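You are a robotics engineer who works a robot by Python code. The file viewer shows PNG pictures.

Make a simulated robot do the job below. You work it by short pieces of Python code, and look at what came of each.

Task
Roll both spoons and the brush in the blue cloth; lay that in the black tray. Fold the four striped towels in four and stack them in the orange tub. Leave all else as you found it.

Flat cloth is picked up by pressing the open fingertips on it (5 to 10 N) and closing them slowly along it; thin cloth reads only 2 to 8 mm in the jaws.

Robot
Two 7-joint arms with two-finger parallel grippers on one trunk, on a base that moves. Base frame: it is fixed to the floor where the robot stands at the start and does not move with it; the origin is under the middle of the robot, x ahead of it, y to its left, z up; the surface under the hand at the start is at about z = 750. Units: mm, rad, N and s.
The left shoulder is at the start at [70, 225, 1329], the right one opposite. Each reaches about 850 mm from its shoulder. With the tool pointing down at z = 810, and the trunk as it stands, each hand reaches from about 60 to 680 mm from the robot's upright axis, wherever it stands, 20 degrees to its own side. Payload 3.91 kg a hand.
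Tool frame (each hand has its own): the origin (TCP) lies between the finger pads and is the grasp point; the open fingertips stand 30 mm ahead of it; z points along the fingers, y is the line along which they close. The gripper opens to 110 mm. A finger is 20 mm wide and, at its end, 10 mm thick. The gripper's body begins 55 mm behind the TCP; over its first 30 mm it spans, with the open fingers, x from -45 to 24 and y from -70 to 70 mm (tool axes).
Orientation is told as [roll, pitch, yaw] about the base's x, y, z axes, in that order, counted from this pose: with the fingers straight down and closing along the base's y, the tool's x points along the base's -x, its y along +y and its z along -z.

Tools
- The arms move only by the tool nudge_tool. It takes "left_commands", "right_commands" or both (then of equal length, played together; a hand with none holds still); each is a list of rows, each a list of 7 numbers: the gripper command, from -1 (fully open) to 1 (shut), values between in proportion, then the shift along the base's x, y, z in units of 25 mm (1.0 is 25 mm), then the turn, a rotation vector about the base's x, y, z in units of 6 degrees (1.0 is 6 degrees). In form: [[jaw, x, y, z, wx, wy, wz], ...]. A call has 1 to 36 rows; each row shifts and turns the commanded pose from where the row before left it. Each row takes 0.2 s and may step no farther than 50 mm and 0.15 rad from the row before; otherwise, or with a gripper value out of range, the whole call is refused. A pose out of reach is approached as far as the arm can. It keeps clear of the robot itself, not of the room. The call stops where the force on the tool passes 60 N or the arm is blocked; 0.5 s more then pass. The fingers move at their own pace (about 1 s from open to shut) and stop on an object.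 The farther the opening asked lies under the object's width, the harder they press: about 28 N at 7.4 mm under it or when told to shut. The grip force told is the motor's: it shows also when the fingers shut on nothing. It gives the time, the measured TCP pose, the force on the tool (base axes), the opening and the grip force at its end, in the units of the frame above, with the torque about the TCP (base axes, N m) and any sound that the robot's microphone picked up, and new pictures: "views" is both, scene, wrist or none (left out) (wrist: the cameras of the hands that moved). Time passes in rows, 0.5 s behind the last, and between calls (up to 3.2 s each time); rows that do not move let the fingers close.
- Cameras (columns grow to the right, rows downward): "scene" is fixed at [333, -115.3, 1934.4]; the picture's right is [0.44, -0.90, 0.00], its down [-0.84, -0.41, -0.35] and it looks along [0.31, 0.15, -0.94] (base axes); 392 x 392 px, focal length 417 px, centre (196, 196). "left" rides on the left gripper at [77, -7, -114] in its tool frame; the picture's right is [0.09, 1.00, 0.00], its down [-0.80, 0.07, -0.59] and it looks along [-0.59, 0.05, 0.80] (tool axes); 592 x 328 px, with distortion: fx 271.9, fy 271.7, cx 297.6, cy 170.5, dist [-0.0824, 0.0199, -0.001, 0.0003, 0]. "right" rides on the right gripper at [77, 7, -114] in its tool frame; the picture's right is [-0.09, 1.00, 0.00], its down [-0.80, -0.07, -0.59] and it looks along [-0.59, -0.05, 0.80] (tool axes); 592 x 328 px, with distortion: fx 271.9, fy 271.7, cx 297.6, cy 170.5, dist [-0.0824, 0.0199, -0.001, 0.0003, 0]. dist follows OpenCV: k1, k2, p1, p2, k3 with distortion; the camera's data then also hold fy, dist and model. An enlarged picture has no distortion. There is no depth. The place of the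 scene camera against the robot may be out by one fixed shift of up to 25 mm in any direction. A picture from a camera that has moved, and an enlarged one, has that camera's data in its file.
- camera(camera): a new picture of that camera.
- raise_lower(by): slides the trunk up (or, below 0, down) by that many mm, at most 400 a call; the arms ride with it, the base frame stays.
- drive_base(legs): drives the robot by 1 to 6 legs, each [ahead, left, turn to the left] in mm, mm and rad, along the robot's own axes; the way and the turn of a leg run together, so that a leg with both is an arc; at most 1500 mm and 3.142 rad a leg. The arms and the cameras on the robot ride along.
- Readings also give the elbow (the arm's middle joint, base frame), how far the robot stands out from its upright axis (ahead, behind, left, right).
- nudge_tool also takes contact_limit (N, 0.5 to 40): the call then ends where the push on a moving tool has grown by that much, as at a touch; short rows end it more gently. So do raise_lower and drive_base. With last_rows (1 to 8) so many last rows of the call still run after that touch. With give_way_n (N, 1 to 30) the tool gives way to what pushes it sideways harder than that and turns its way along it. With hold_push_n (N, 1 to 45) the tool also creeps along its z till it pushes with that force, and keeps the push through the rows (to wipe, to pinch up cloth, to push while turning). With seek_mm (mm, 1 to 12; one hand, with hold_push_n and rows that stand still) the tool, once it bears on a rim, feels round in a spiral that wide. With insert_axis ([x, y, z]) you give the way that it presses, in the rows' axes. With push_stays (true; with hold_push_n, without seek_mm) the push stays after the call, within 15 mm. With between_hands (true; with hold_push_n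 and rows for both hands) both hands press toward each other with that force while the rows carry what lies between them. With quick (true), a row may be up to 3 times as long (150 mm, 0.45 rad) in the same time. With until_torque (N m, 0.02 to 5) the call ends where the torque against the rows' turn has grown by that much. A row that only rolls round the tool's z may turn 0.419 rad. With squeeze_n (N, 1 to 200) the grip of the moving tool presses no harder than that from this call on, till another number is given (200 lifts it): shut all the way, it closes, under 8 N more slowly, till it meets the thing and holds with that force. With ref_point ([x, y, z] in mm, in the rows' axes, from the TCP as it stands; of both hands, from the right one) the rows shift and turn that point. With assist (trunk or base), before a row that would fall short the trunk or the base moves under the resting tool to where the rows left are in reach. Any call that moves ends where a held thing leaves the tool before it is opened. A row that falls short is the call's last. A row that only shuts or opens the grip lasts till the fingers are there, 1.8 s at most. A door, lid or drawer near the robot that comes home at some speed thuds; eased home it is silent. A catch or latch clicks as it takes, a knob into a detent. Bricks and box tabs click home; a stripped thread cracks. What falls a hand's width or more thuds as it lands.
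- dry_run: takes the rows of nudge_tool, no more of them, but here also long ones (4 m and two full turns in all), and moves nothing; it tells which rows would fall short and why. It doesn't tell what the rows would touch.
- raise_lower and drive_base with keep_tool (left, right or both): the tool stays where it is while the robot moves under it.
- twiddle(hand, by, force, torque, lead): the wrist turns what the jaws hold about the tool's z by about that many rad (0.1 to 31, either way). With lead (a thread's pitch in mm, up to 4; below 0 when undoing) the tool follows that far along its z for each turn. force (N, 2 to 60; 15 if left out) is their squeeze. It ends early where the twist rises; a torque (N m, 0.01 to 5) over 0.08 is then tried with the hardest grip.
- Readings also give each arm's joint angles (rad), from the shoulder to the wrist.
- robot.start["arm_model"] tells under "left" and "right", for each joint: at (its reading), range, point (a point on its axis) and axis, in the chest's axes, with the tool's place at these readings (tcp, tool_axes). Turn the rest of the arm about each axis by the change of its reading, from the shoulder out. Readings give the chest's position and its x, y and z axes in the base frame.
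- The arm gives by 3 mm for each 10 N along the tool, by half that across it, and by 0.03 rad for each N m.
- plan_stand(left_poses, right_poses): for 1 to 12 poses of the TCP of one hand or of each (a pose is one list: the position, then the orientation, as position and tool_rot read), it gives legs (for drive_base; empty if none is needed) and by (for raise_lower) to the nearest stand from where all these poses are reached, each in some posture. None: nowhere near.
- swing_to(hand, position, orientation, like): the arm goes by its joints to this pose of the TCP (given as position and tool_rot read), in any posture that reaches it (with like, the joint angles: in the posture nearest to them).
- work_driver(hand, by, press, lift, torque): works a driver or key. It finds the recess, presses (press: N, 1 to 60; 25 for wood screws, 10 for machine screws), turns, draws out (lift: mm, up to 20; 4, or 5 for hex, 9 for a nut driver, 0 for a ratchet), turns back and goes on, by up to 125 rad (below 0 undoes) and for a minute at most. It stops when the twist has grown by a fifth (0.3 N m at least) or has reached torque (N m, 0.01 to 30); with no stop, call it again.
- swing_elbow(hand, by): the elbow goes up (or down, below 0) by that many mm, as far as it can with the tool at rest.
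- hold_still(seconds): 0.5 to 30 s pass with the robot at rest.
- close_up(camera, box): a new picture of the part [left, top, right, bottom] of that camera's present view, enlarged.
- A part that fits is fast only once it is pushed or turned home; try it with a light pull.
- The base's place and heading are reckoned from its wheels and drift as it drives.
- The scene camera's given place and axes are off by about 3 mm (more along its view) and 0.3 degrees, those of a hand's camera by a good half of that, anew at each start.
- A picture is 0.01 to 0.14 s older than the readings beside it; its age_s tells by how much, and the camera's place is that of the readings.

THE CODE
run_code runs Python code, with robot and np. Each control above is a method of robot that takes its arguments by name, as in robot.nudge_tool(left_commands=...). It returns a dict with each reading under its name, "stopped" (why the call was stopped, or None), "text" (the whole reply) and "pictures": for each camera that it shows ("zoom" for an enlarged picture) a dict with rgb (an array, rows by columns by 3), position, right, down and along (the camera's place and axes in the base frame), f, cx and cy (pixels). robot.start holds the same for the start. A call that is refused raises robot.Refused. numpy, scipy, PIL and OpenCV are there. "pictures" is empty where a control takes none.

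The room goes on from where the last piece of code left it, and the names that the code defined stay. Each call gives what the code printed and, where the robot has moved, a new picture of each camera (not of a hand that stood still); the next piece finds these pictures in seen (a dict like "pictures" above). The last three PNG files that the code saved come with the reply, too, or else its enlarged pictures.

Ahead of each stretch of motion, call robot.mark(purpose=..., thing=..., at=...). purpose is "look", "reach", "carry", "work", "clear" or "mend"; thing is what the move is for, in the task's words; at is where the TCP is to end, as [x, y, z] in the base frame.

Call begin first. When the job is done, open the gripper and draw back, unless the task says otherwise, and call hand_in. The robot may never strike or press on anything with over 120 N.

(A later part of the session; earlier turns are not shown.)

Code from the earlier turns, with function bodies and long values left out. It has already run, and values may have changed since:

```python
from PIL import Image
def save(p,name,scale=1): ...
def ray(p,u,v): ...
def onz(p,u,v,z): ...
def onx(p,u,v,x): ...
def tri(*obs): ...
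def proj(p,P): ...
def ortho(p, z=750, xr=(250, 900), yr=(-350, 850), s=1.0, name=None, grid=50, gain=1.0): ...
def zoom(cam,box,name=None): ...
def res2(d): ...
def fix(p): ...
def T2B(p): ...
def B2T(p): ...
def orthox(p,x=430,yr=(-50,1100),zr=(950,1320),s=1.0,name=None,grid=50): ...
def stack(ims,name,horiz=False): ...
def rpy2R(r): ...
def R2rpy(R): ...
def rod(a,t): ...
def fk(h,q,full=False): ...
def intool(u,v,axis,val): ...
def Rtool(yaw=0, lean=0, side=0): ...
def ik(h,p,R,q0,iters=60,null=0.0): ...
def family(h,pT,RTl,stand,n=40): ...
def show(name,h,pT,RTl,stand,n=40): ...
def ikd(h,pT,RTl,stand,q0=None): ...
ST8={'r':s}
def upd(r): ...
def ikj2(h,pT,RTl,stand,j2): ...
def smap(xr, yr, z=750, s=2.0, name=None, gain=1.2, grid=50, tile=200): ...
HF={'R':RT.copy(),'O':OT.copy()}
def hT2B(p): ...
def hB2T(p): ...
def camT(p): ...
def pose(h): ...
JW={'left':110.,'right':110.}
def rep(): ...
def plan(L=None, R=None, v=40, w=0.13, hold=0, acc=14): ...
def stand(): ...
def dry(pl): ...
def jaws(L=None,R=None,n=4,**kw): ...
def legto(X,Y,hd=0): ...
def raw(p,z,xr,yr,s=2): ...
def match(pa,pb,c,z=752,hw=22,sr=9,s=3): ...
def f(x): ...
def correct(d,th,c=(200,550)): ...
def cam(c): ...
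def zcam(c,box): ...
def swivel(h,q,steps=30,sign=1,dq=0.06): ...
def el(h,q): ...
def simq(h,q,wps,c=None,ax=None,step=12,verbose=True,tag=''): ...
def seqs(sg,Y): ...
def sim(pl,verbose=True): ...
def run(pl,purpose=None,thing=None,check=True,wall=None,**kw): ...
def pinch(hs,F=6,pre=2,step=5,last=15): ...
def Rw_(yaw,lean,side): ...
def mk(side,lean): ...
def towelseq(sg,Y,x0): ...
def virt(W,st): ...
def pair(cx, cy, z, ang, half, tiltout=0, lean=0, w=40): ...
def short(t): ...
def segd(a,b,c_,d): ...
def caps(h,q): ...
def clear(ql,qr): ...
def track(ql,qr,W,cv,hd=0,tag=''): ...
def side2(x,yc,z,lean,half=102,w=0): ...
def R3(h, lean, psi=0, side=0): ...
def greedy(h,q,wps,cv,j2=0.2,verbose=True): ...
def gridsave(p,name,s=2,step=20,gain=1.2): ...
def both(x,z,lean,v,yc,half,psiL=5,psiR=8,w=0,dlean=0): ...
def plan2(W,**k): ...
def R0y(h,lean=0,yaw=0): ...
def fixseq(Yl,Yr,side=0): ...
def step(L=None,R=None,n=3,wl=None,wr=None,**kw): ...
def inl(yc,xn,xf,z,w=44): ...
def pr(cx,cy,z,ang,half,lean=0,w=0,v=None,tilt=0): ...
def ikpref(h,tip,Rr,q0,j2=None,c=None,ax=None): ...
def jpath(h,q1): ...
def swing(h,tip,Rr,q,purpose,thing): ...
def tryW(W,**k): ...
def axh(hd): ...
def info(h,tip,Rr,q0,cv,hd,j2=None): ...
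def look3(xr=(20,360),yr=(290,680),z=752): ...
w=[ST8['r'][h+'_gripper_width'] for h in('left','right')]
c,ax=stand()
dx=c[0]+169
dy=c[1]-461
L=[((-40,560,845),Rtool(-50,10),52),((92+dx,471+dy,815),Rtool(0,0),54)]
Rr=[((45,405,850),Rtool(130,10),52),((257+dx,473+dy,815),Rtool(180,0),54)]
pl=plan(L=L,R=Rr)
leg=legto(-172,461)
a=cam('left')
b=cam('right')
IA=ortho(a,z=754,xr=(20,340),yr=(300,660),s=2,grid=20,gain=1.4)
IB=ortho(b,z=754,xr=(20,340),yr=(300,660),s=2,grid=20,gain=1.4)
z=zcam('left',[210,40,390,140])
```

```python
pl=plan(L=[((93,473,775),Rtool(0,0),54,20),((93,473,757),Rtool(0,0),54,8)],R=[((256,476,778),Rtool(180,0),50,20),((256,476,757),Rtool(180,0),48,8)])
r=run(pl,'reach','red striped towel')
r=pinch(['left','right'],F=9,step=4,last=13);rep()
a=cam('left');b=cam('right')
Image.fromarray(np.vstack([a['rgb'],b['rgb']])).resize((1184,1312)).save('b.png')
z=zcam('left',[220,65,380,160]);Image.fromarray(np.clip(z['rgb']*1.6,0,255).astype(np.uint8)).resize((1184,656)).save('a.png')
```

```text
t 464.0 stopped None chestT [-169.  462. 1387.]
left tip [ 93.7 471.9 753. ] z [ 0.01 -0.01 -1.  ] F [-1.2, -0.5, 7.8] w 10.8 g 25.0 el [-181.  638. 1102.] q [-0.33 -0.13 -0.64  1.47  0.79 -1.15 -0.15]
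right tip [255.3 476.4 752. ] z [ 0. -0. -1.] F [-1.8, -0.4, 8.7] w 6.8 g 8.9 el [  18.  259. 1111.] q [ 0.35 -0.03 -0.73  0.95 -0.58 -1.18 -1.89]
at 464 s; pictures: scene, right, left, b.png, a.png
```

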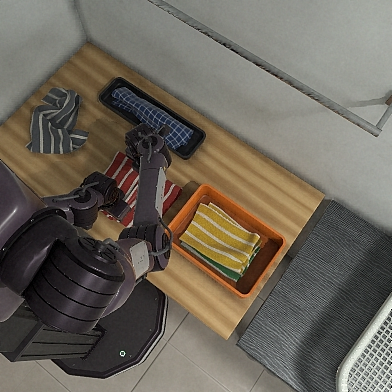

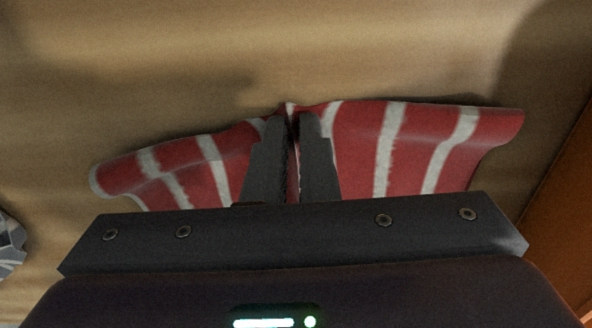

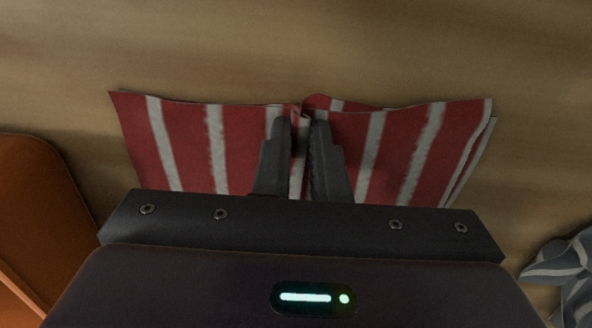

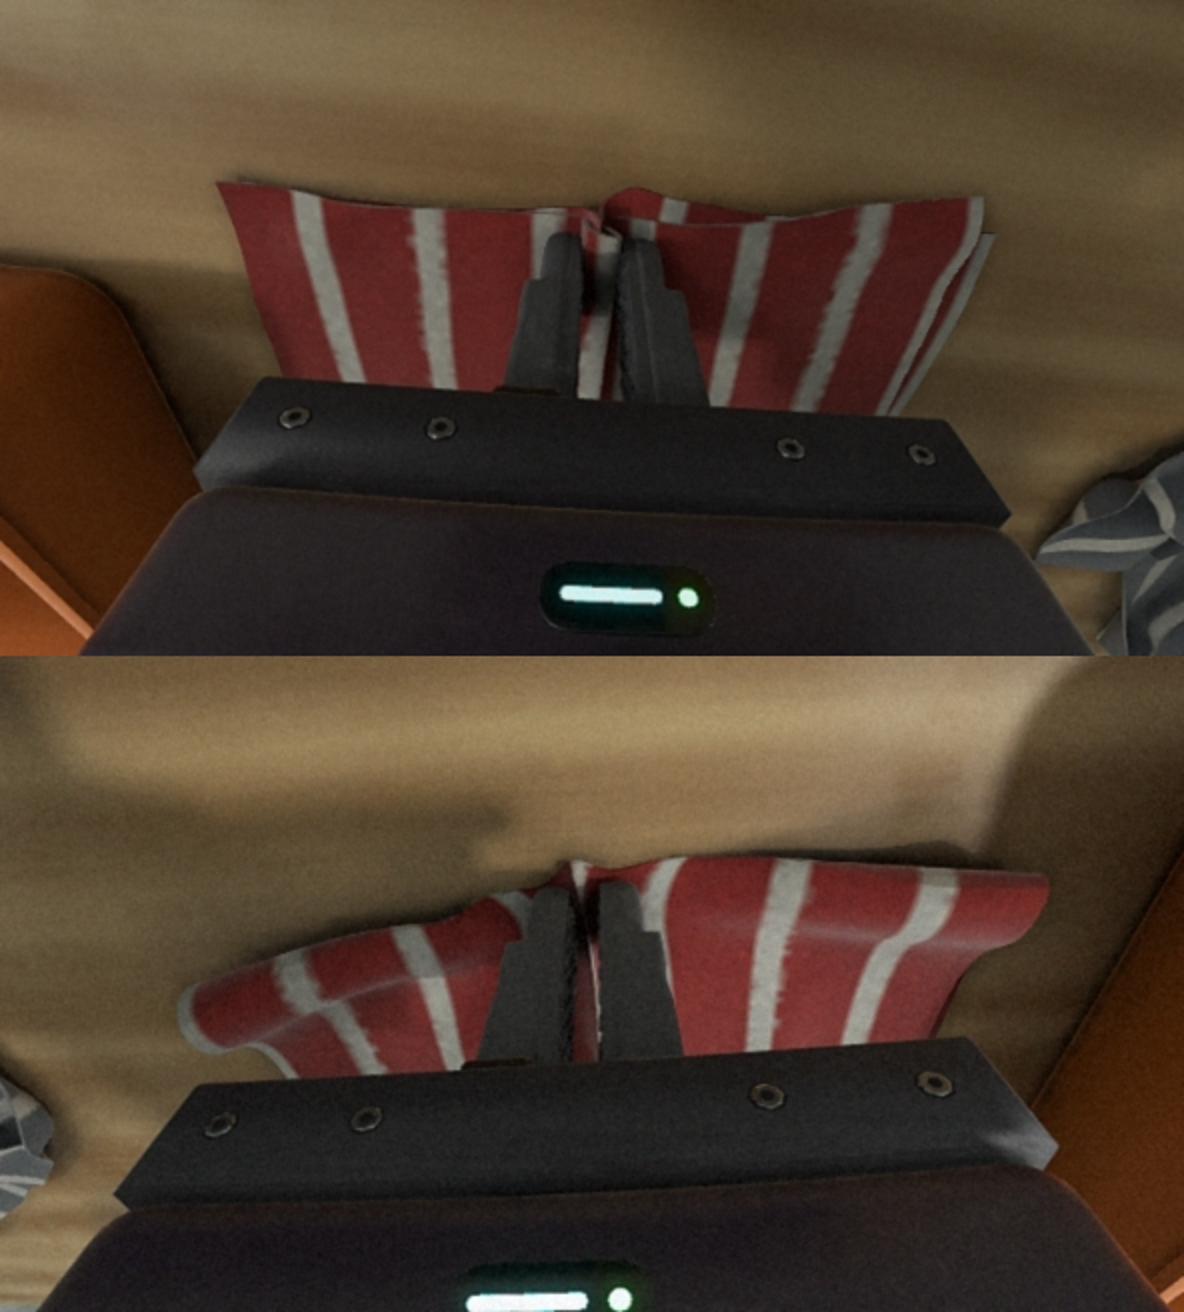

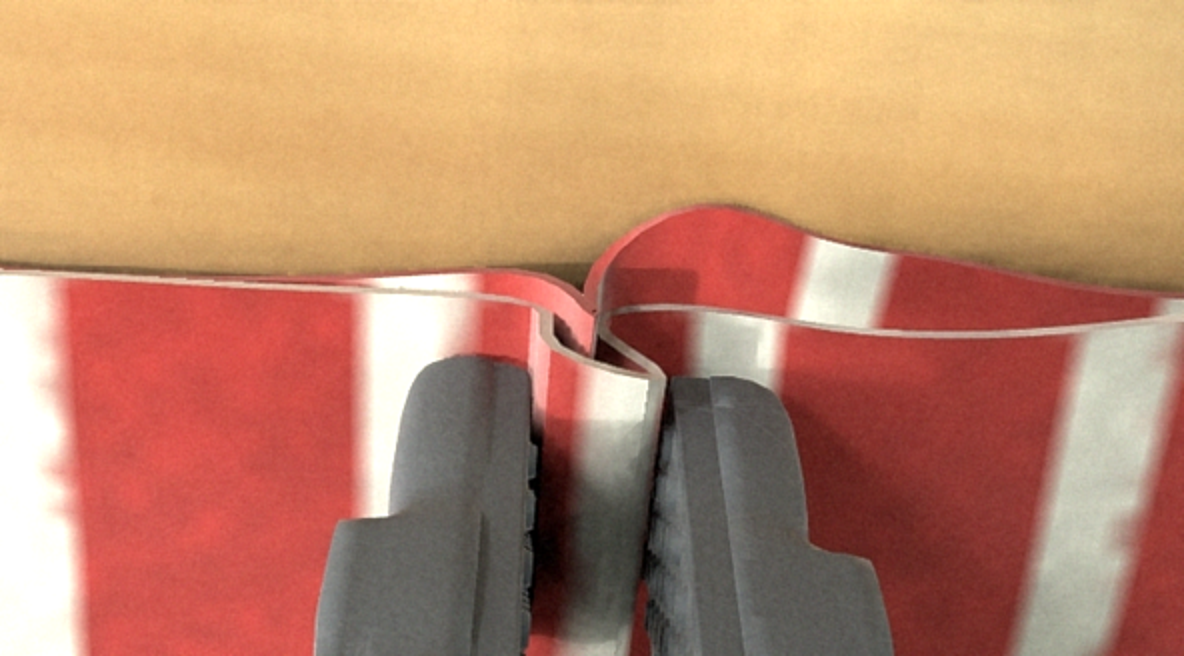

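```python
pl=plan(L=[((93.5,472,758),None,0,1.2)],R=[((255.5,476,757),None,0,1.2)],hold=1)
r=run(pl,'work','red striped towel');rep()
z=zcam('left',[220,65,380,160]);I1=np.clip(z['rgb']*1.6,0,255).astype(np.uint8)
z=zcam('right',[210,65,370,160]);I2=np.clip(z['rgb']*1.6,0,255).astype(np.uint8)
Image.fromarray(np.vstack([I1,I2])).resize((1184,1312),Image.LANCZOS).save('a.png')
```

```text
t 465.8 stopped None chestT [-167.  462. 1387.]
left tip [ 92.5 473.4 754.4] z [ 0.  0. -1.] F [-0.2, 1.3, 0.5] w 10.4 g 25.3 el [-182.  640. 1102.] q [-0.33 -0.12 -0.66  1.48  0.8  -1.15 -0.15]
right tip [254.8 475.3 754.1] z [ 0.  0. -1.] F [-1.5, -0.6, 0.9] w 2.0 g 27.9 el [  14.  256. 1109.] q [ 0.34 -0.02 -0.73  0.98 -0.59 -1.18 -1.89]
at 466 s; pictures: scene, right, a.png
```

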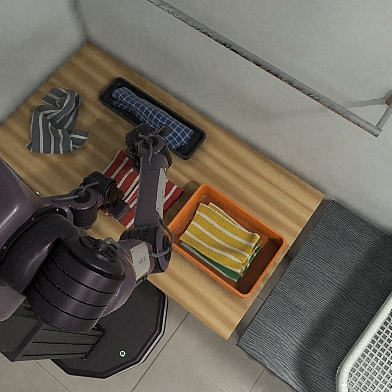

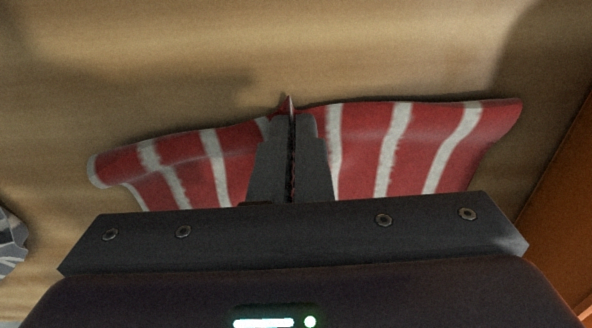

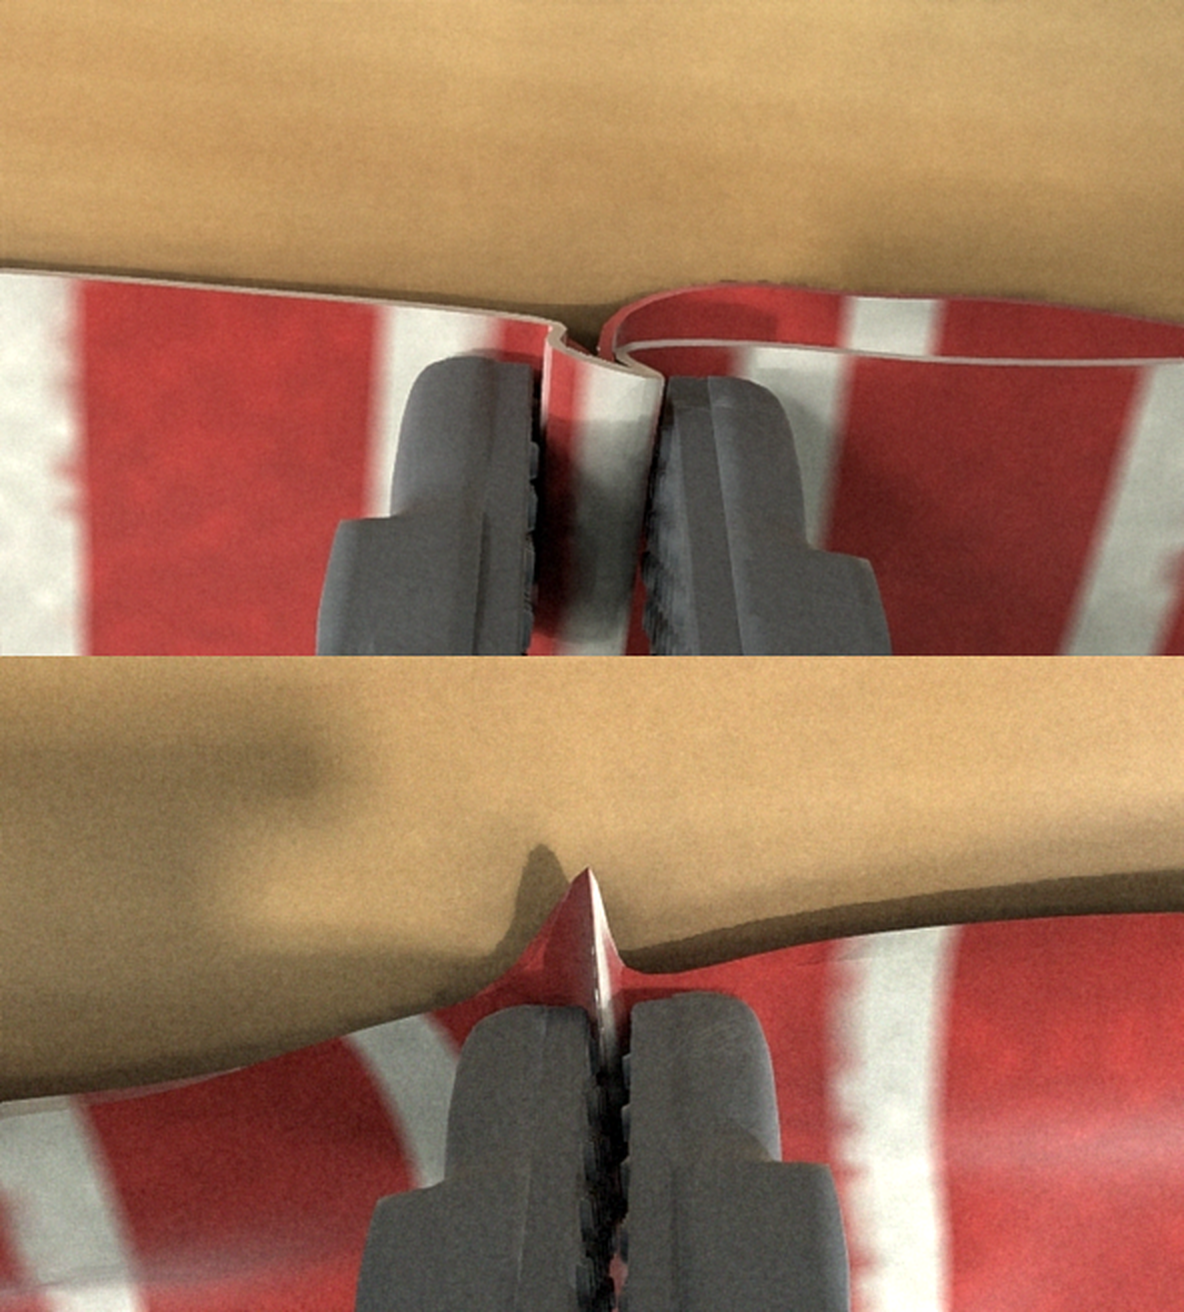

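```python
robot.mark(purpose='mend',thing='red striped towel',at=hT2B([93,480,783]).round().tolist())
dd=(HF['R']@np.array([0,7,1.5])/25/2).tolist();g=1-27/55
r=upd(robot.nudge_tool(left_commands=[[g,0,0,0,0,0,0],[g,*dd,0,0,0],[g,*dd,0,0,0]]));JW['left']=27
z=zcam('left',[220,65,380,160]);I1=np.clip(z['rgb']*1.6,0,255).astype(np.uint8)
r=pinch(['left'],F=8,step=5,last=17,pre=3);rep()
z=zcam('left',[220,65,380,160]);I2=np.clip(z['rgb']*1.6,0,255).astype(np.uint8)
Image.fromarray(np.vstack([I1,I2])).resize((1184,1312),Image.LANCZOS).save('a.png')
```

```text
t 474.2 stopped None chestT [-167.  462. 1387.]
left tip [ 93.3 479.6 753. ] z [ 0.01 -0.   -1.  ] F [-1.2, -1.2, 7.3] w 10.8 g 25.1 el [-184.  641. 1102.] q [-0.34 -0.12 -0.64  1.49  0.79 -1.15 -0.16]
right tip [254.1 475.4 753.8] z [ 0.  0. -1.] F [0.0, -0.3, 2.4] w 2.0 g 28.2 el [  13.  256. 1109.] q [ 0.34 -0.02 -0.73  0.98 -0.59 -1.18 -1.89]
at 474 s; pictures: scene, left, a.png
```

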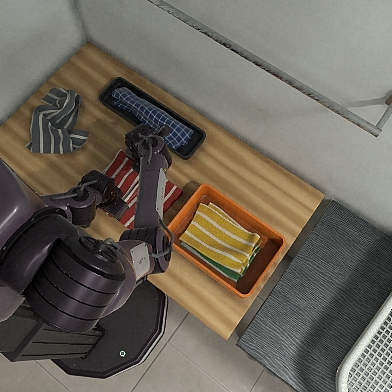

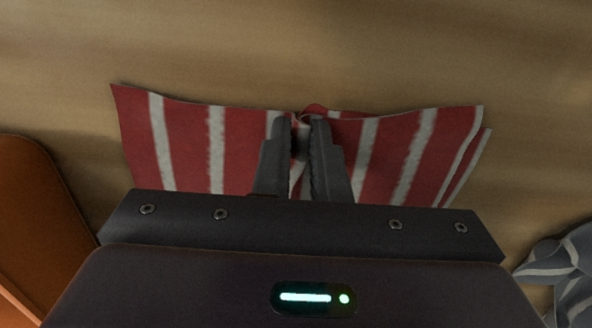

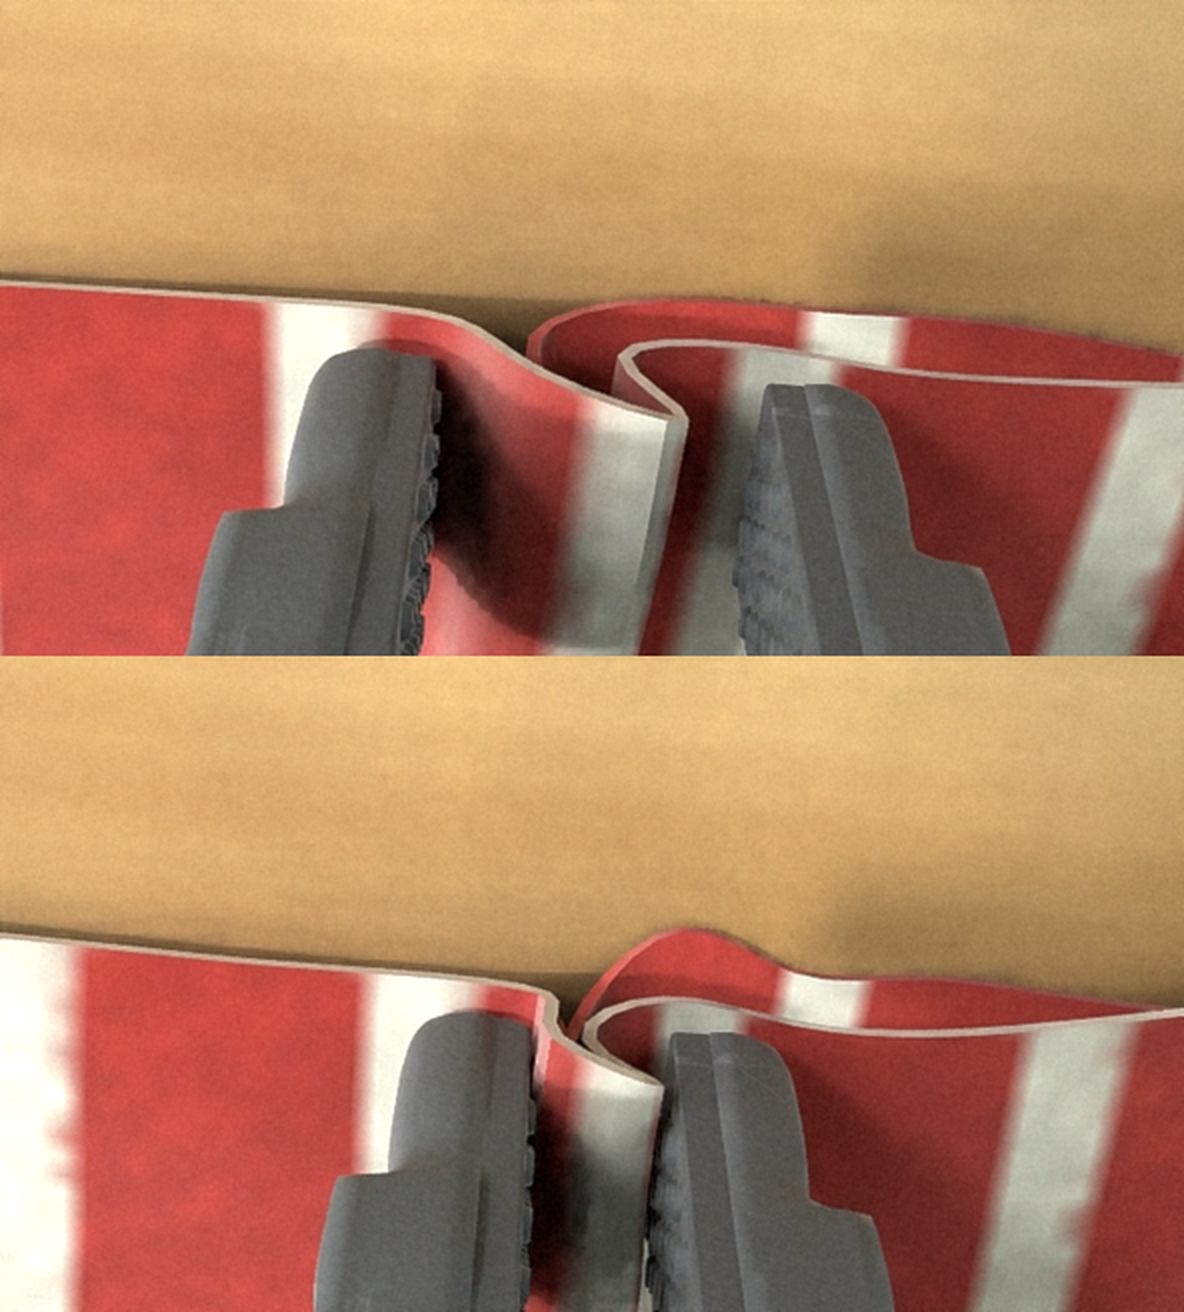

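```python
rows=[[float(1-x/55),0,0,0,0,0,0] for x in [18,26,34,42,50,56]]
r=upd(robot.nudge_tool(left_commands=rows,hold_push_n=4));JW['left']=56;rep()
a=cam('left');ortho(a,z=753,xr=(40,200),yr=(320,620),s=3,grid=20,gain=1.5,name='a.png')
z=zcam('left',[200,65,400,176]);Image.fromarray(np.clip(z['rgb']*1.6,0,255).astype(np.uint8)).resize((1184,656)).save('b.png')
```

```text
t 490.2 stopped None chestT [-167.  462. 1387.]
left tip [ 92.4 480.6 753.1] z [ 0. -0. -1.] F [-1.4, -0.7, 4.2] w 55.6 g 0.0 el [-184.  642. 1102.] q [-0.34 -0.11 -0.63  1.49  0.78 -1.16 -0.16]
right tip [253.9 475.5 753.8] z [ 0.  0. -1.] F [-0.1, -0.4, 2.3] w 2.0 g 27.5 el [  13.  256. 1109.] q [ 0.34 -0.02 -0.73  0.98 -0.59 -1.18 -1.89]
at 490 s; pictures: scene, left, a.png, b.png
```

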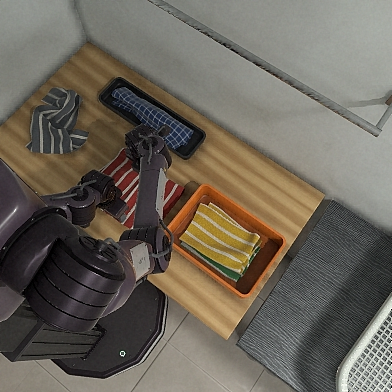

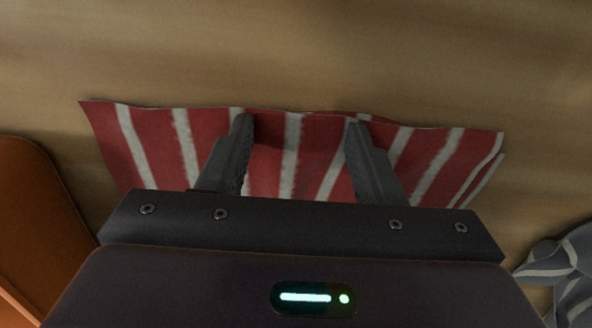

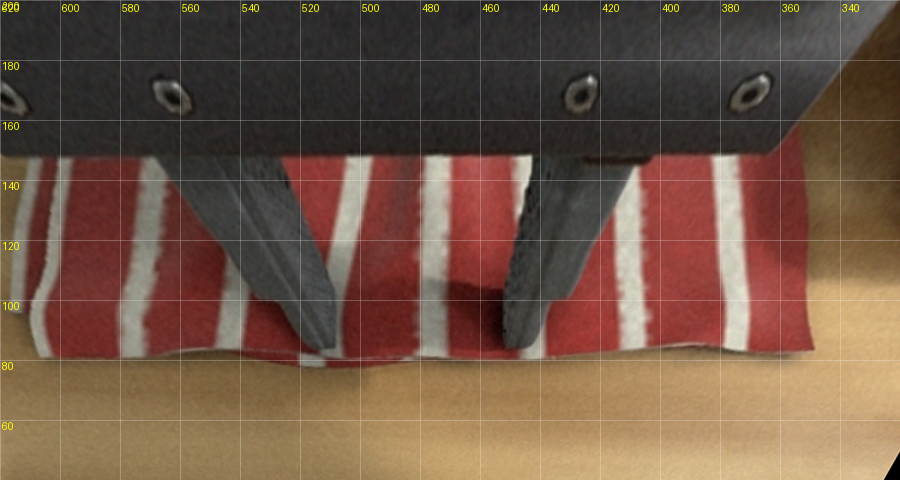

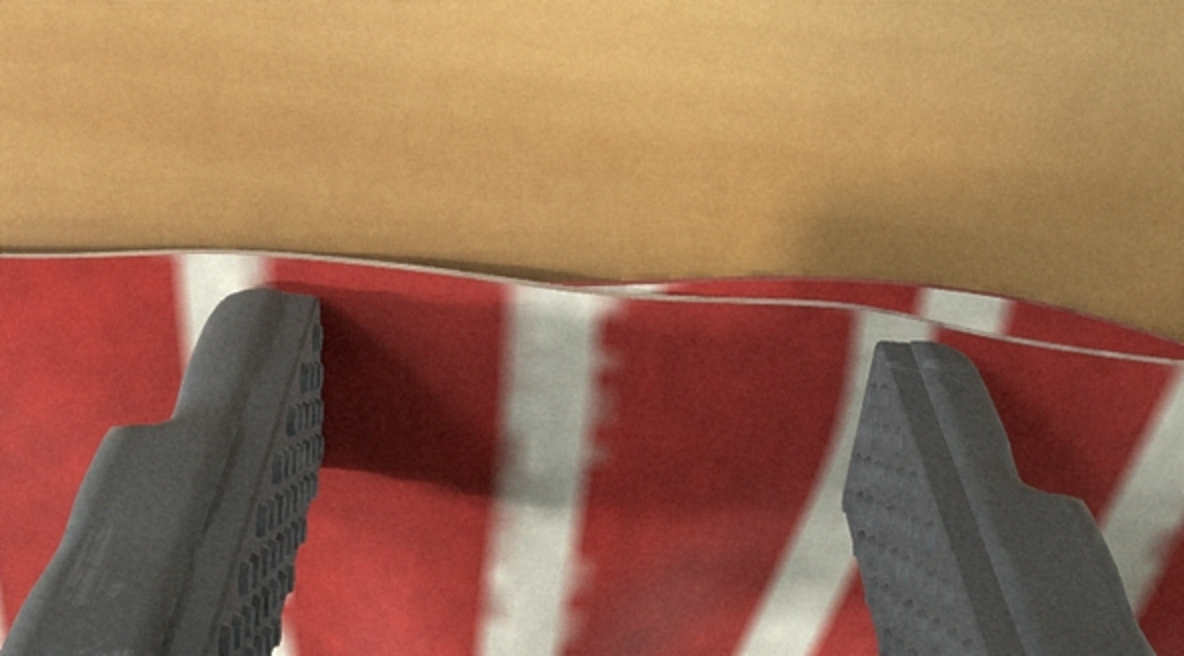

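```python
pl=plan(L=[((94,479,759),None,55,4),((98,476,759),None,54,3),((98,476,756),None,54,4)])
r=run(pl,'mend','red striped towel')
r=pinch(['left'],F=9,step=6,last=24);rep()
a=cam('left');ortho(a,z=753,xr=(40,200),yr=(320,620),s=3,grid=20,gain=1.5,name='a.png')
z=zcam('left',[220,65,380,160]);Image.fromarray(np.clip(z['rgb']*1.6,0,255).astype(np.uint8)).resize((1184,656)).save('b.png')
```

```text
t 495.3 stopped None chestT [-168.  463. 1387.]
left tip [ 99.  475.1 752.9] z [ 0.01 -0.   -1.  ] F [-0.9, 1.4, 9.9] w 10.4 g 28.1 el [-178.  637. 1101.] q [-0.32 -0.13 -0.64  1.47  0.78 -1.16 -0.15]
right tip [254.  475.6 753.9] z [ 0.  0. -1.] F [0.2, -0.4, 2.3] w 2.0 g 28.4 el [  13.  256. 1109.] q [ 0.34 -0.02 -0.73  0.98 -0.59 -1.18 -1.89]
at 495 s; pictures: scene, left, a.png, b.png
```

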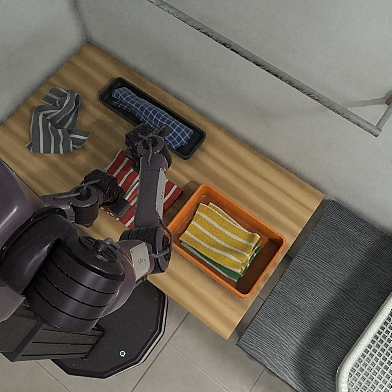

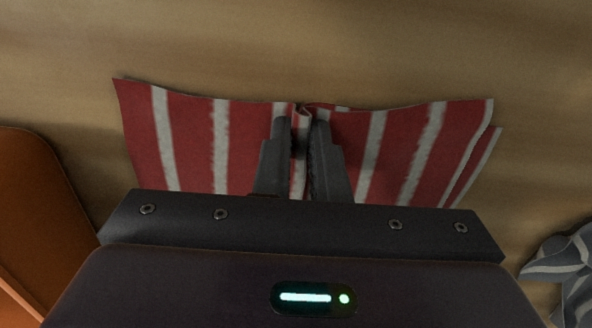

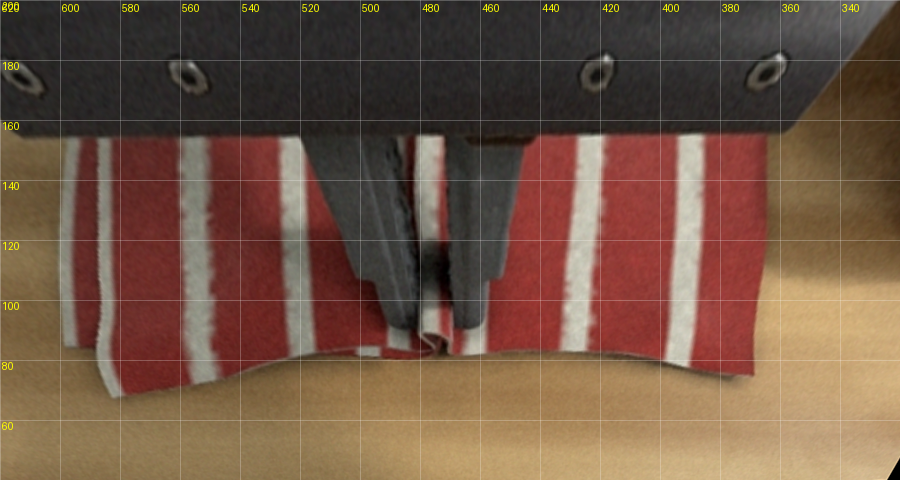

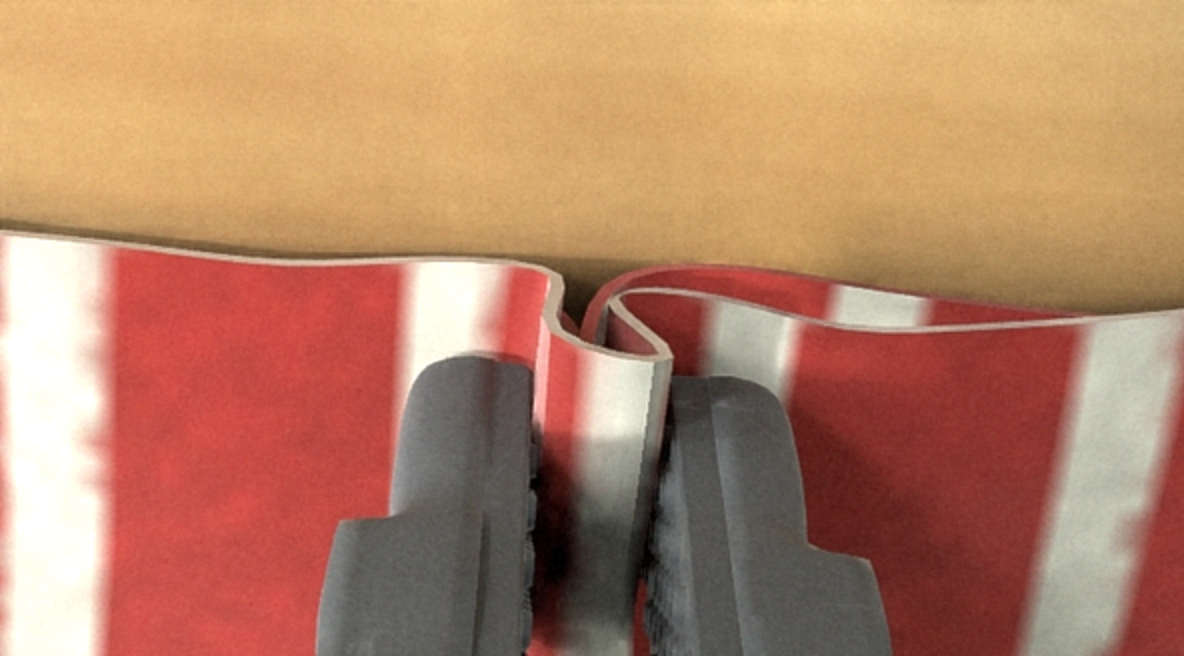

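```python
rows=[[float(1-x/55),0,0,0,0,0,0] for x in [20,30,40,48,53]]
r=upd(robot.nudge_tool(left_commands=rows,hold_push_n=4));JW['left']=53
pl=plan(L=[((98,476,759),None,53,4),((97,479.5,759.5),None,41,2),((97,480,756),None,41,3)])
r=run(pl,'mend','red striped towel');rep()
a=cam('left');ortho(a,z=753,xr=(40,200),yr=(320,620),s=3,grid=20,gain=1.5,name='a.png')
z=zcam('left',[200,65,400,176]);Image.fromarray(np.clip(z['rgb']*1.6,0,255).astype(np.uint8)).resize((1184,656)).save('b.png')
```

```text
t 499.1 stopped None chestT [-167.  462. 1387.]
left tip [ 96.1 480.9 755. ] z [ 0.  0. -1.] F [-0.8, 0.1, 0.5] w 40.8 g 0.1 el [-181.  643. 1101.] q [-0.33 -0.11 -0.64  1.49  0.8  -1.17 -0.16]
right tip [254.3 475.5 753.8] z [ 0.  0. -1.] F [-0.2, -0.2, 2.7] w 2.0 g 28.0 el [  13.  256. 1109.] q [ 0.34 -0.02 -0.73  0.98 -0.59 -1.18 -1.88]
at 499 s; pictures: scene, left, a.png, b.png
```

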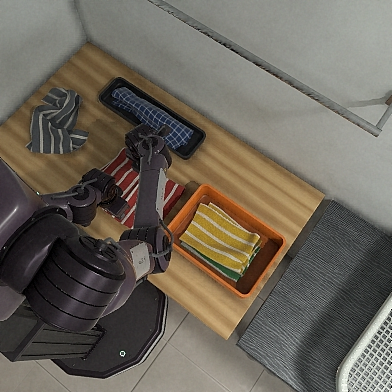

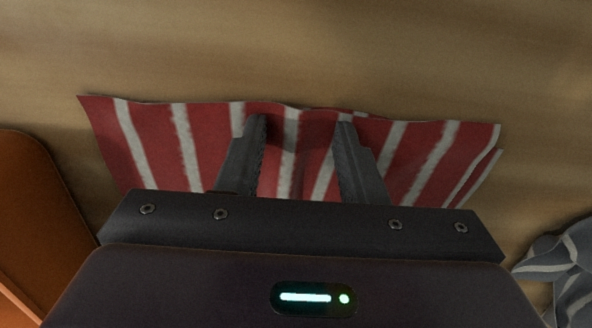

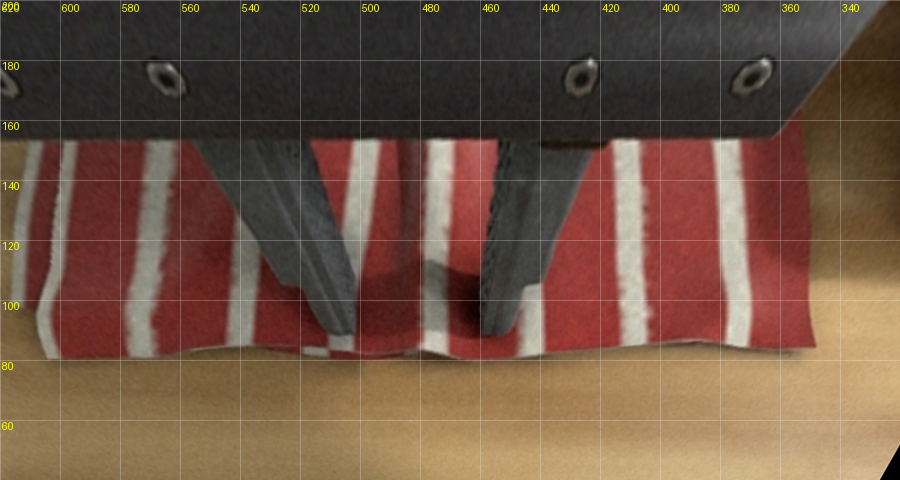

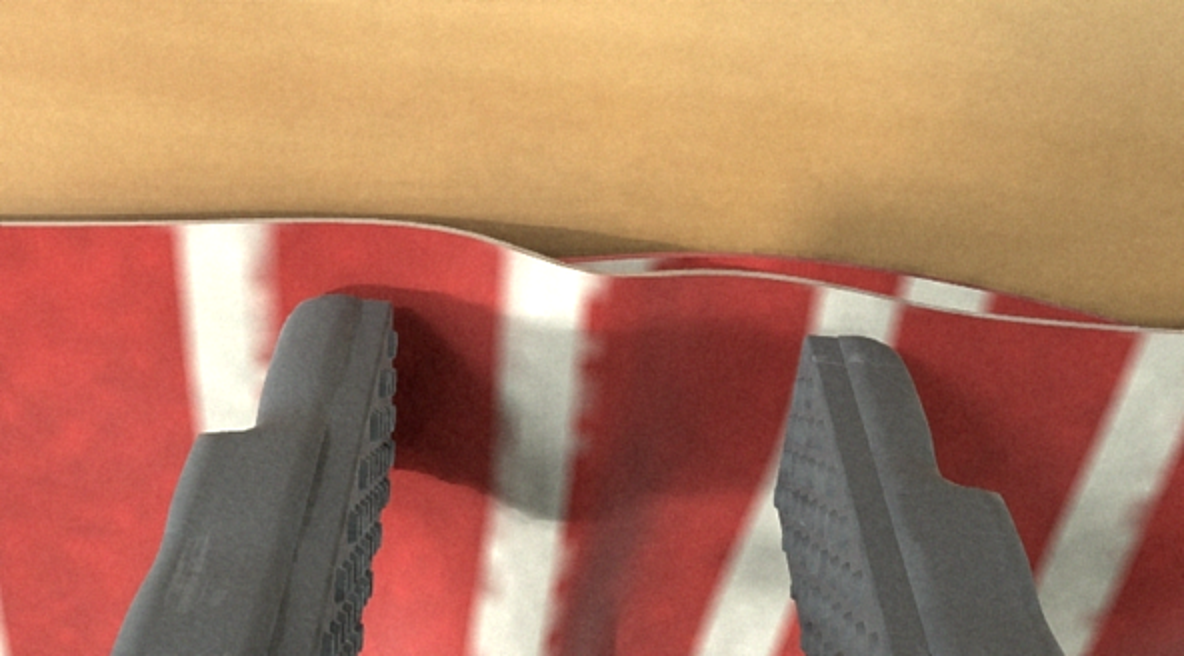

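```python
r=pinch(['left'],F=8,step=5,last=16);rep()
a=cam('left');ortho(a,z=753,xr=(40,200),yr=(320,620),s=3,grid=20,gain=1.5,name='a.png')
z=zcam('left',[220,65,380,160]);Image.fromarray(np.clip(z['rgb']*1.6,0,255).astype(np.uint8)).resize((1184,656)).save('b.png')
```

```text
t 503.9 stopped None chestT [-168.  462. 1387.]
left tip [ 97.1 479.8 752.9] z [ 0. -0. -1.] F [-1.1, -1.3, 8.7] w 2.4 g 27.3 el [-181.  640. 1101.] q [-0.33 -0.12 -0.62  1.48  0.77 -1.16 -0.16]
right tip [254.1 475.4 753.9] z [ 0.  0. -1.] F [0.3, -0.1, 2.3] w 2.0 g 28.0 el [  13.  256. 1109.] q [ 0.34 -0.02 -0.73  0.98 -0.59 -1.18 -1.89]
at 504 s; pictures: scene, left, a.png, b.png
```

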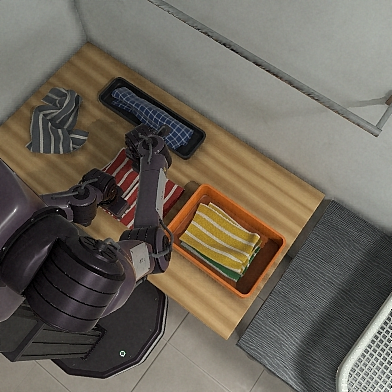

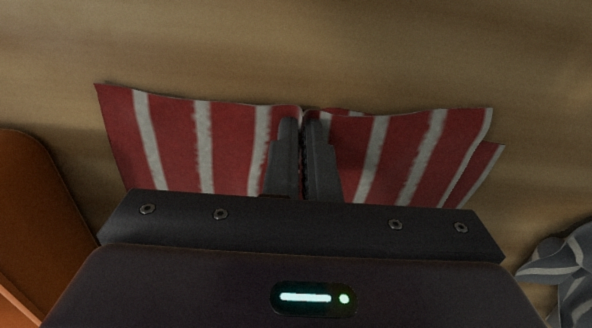

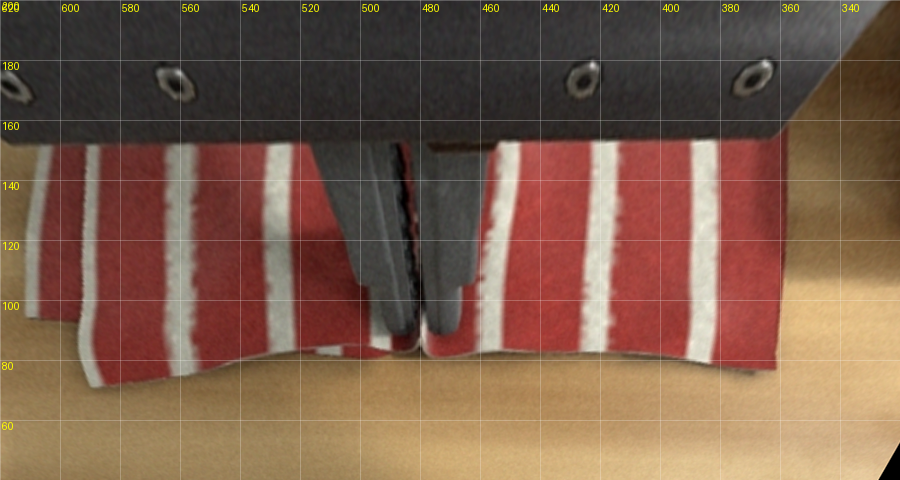

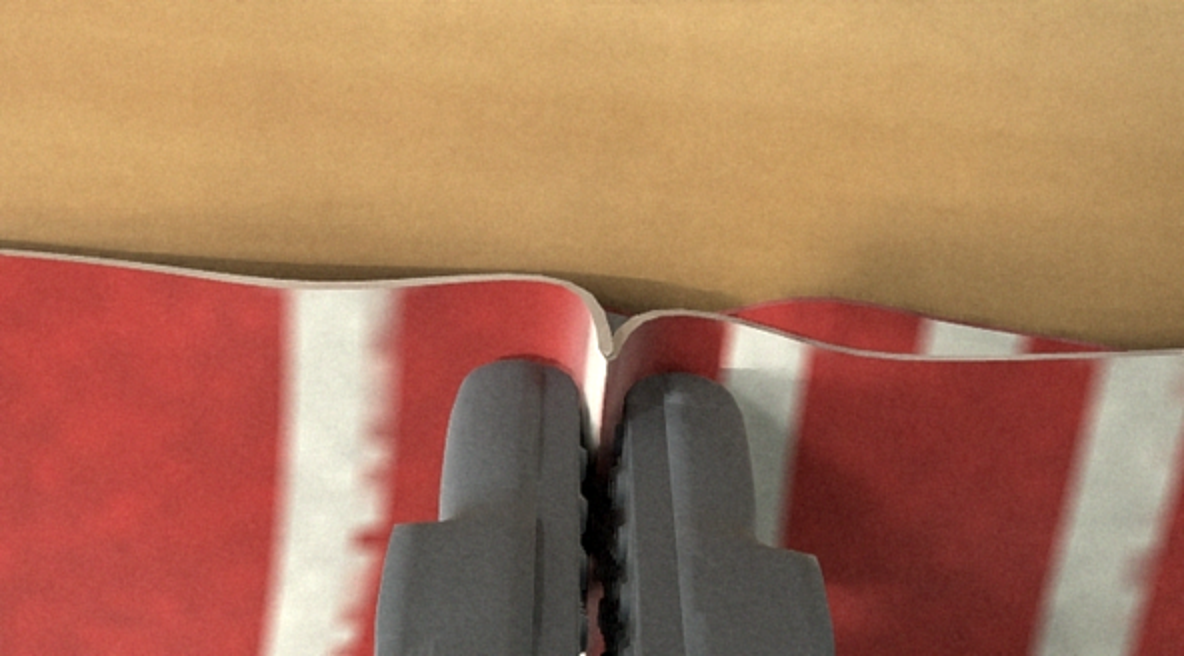

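```python
rows=[[float(1-x/55),0,0,0,0,0,0] for x in [14,22,30]]
r=upd(robot.nudge_tool(left_commands=rows,hold_push_n=4));JW['left']=30
pl=plan(L=[((97,481,760),None,31,4),((99,485,761),None,57,2),((99,485.5,756),None,57,3)])
r=run(pl,'mend','red striped towel');rep()
a=cam('left');ortho(a,z=753,xr=(40,200),yr=(320,620),s=3,grid=20,gain=1.5,name='a.png')
z=zcam('left',[200,65,400,176]);Image.fromarray(np.clip(z['rgb']*1.6,0,255).astype(np.uint8)).resize((1184,656)).save('b.png')
```

```text
t 507.0 stopped None chestT [-167.  462. 1387.]
left tip [ 98.7 485.9 755.3] z [ 0.  0. -1.] F [-0.9, -0.8, -0.3] w 56.8 g 0.0 el [-181.  644. 1101.] q [-0.33 -0.11 -0.63  1.5   0.78 -1.17 -0.16]
right tip [254.2 475.6 753.8] z [ 0.  0. -1.] F [-0.1, -0.3, 2.4] w 2.0 g 28.5 el [  13.  256. 1109.] q [ 0.34 -0.02 -0.73  0.98 -0.59 -1.18 -1.88]
at 507 s; pictures: scene, left, a.png, b.png
```

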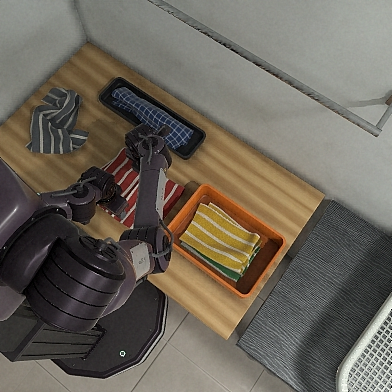

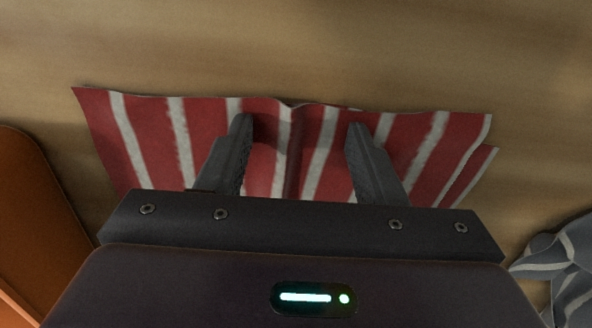

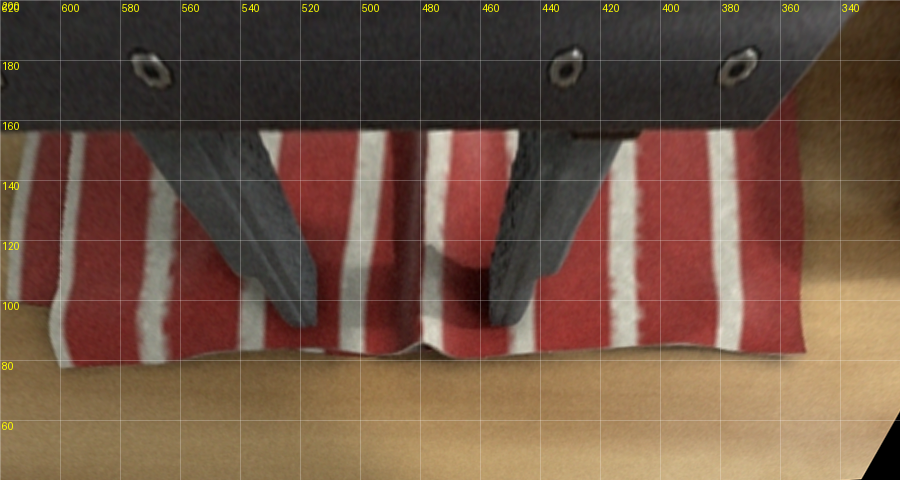

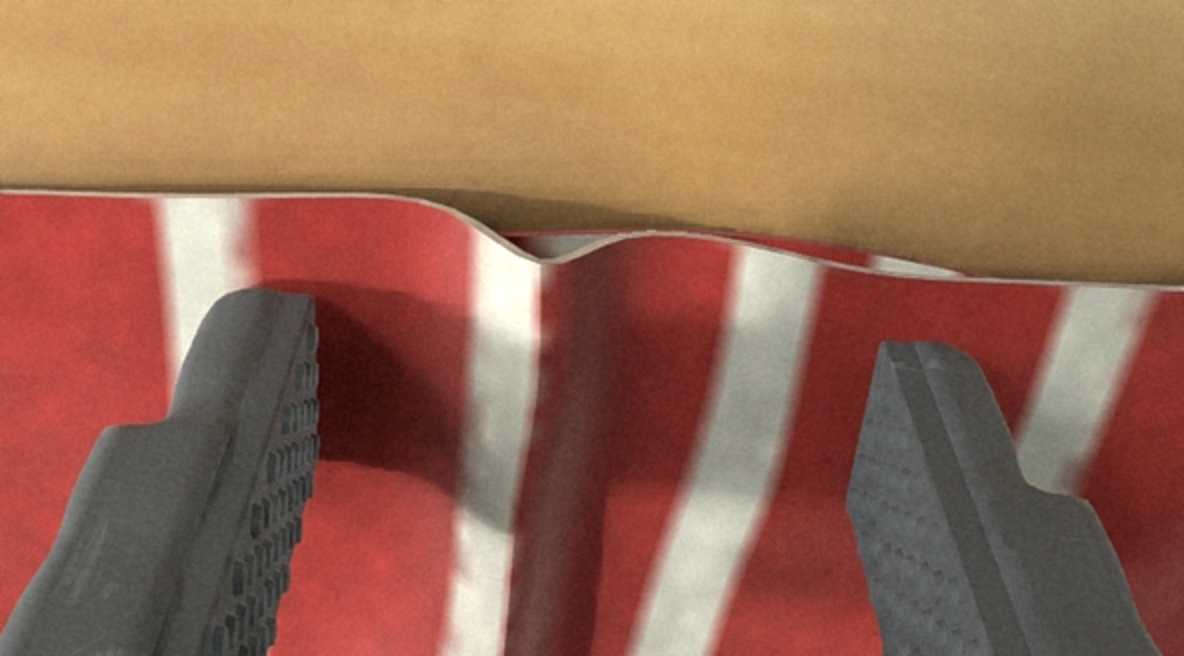

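```python
r=pinch(['left'],F=9,step=4,last=13);rep()
a=cam('left');ortho(a,z=753,xr=(40,200),yr=(320,620),s=3,grid=20,gain=1.5,name='a.png')
z=zcam('left',[220,65,380,160]);Image.fromarray(np.clip(z['rgb']*1.6,0,255).astype(np.uint8)).resize((1184,656)).save('b.png')
```

```text
t 517.6 stopped None chestT [-168.  462. 1387.]
left tip [ 99.7 484.3 753. ] z [ 0.01 -0.   -1.  ] F [-2.3, -2.9, 11.1] w 4.8 g 4.9 el [-182.  642. 1101.] q [-0.33 -0.12 -0.61  1.49  0.77 -1.16 -0.16]
right tip [254.1 475.4 754. ] z [ 0.  0. -1.] F [0.2, 0.0, 2.0] w 2.0 g 28.0 el [  13.  256. 1109.] q [ 0.34 -0.02 -0.73  0.98 -0.59 -1.18 -1.89]
at 518 s; pictures: scene, left, a.png, b.png
```

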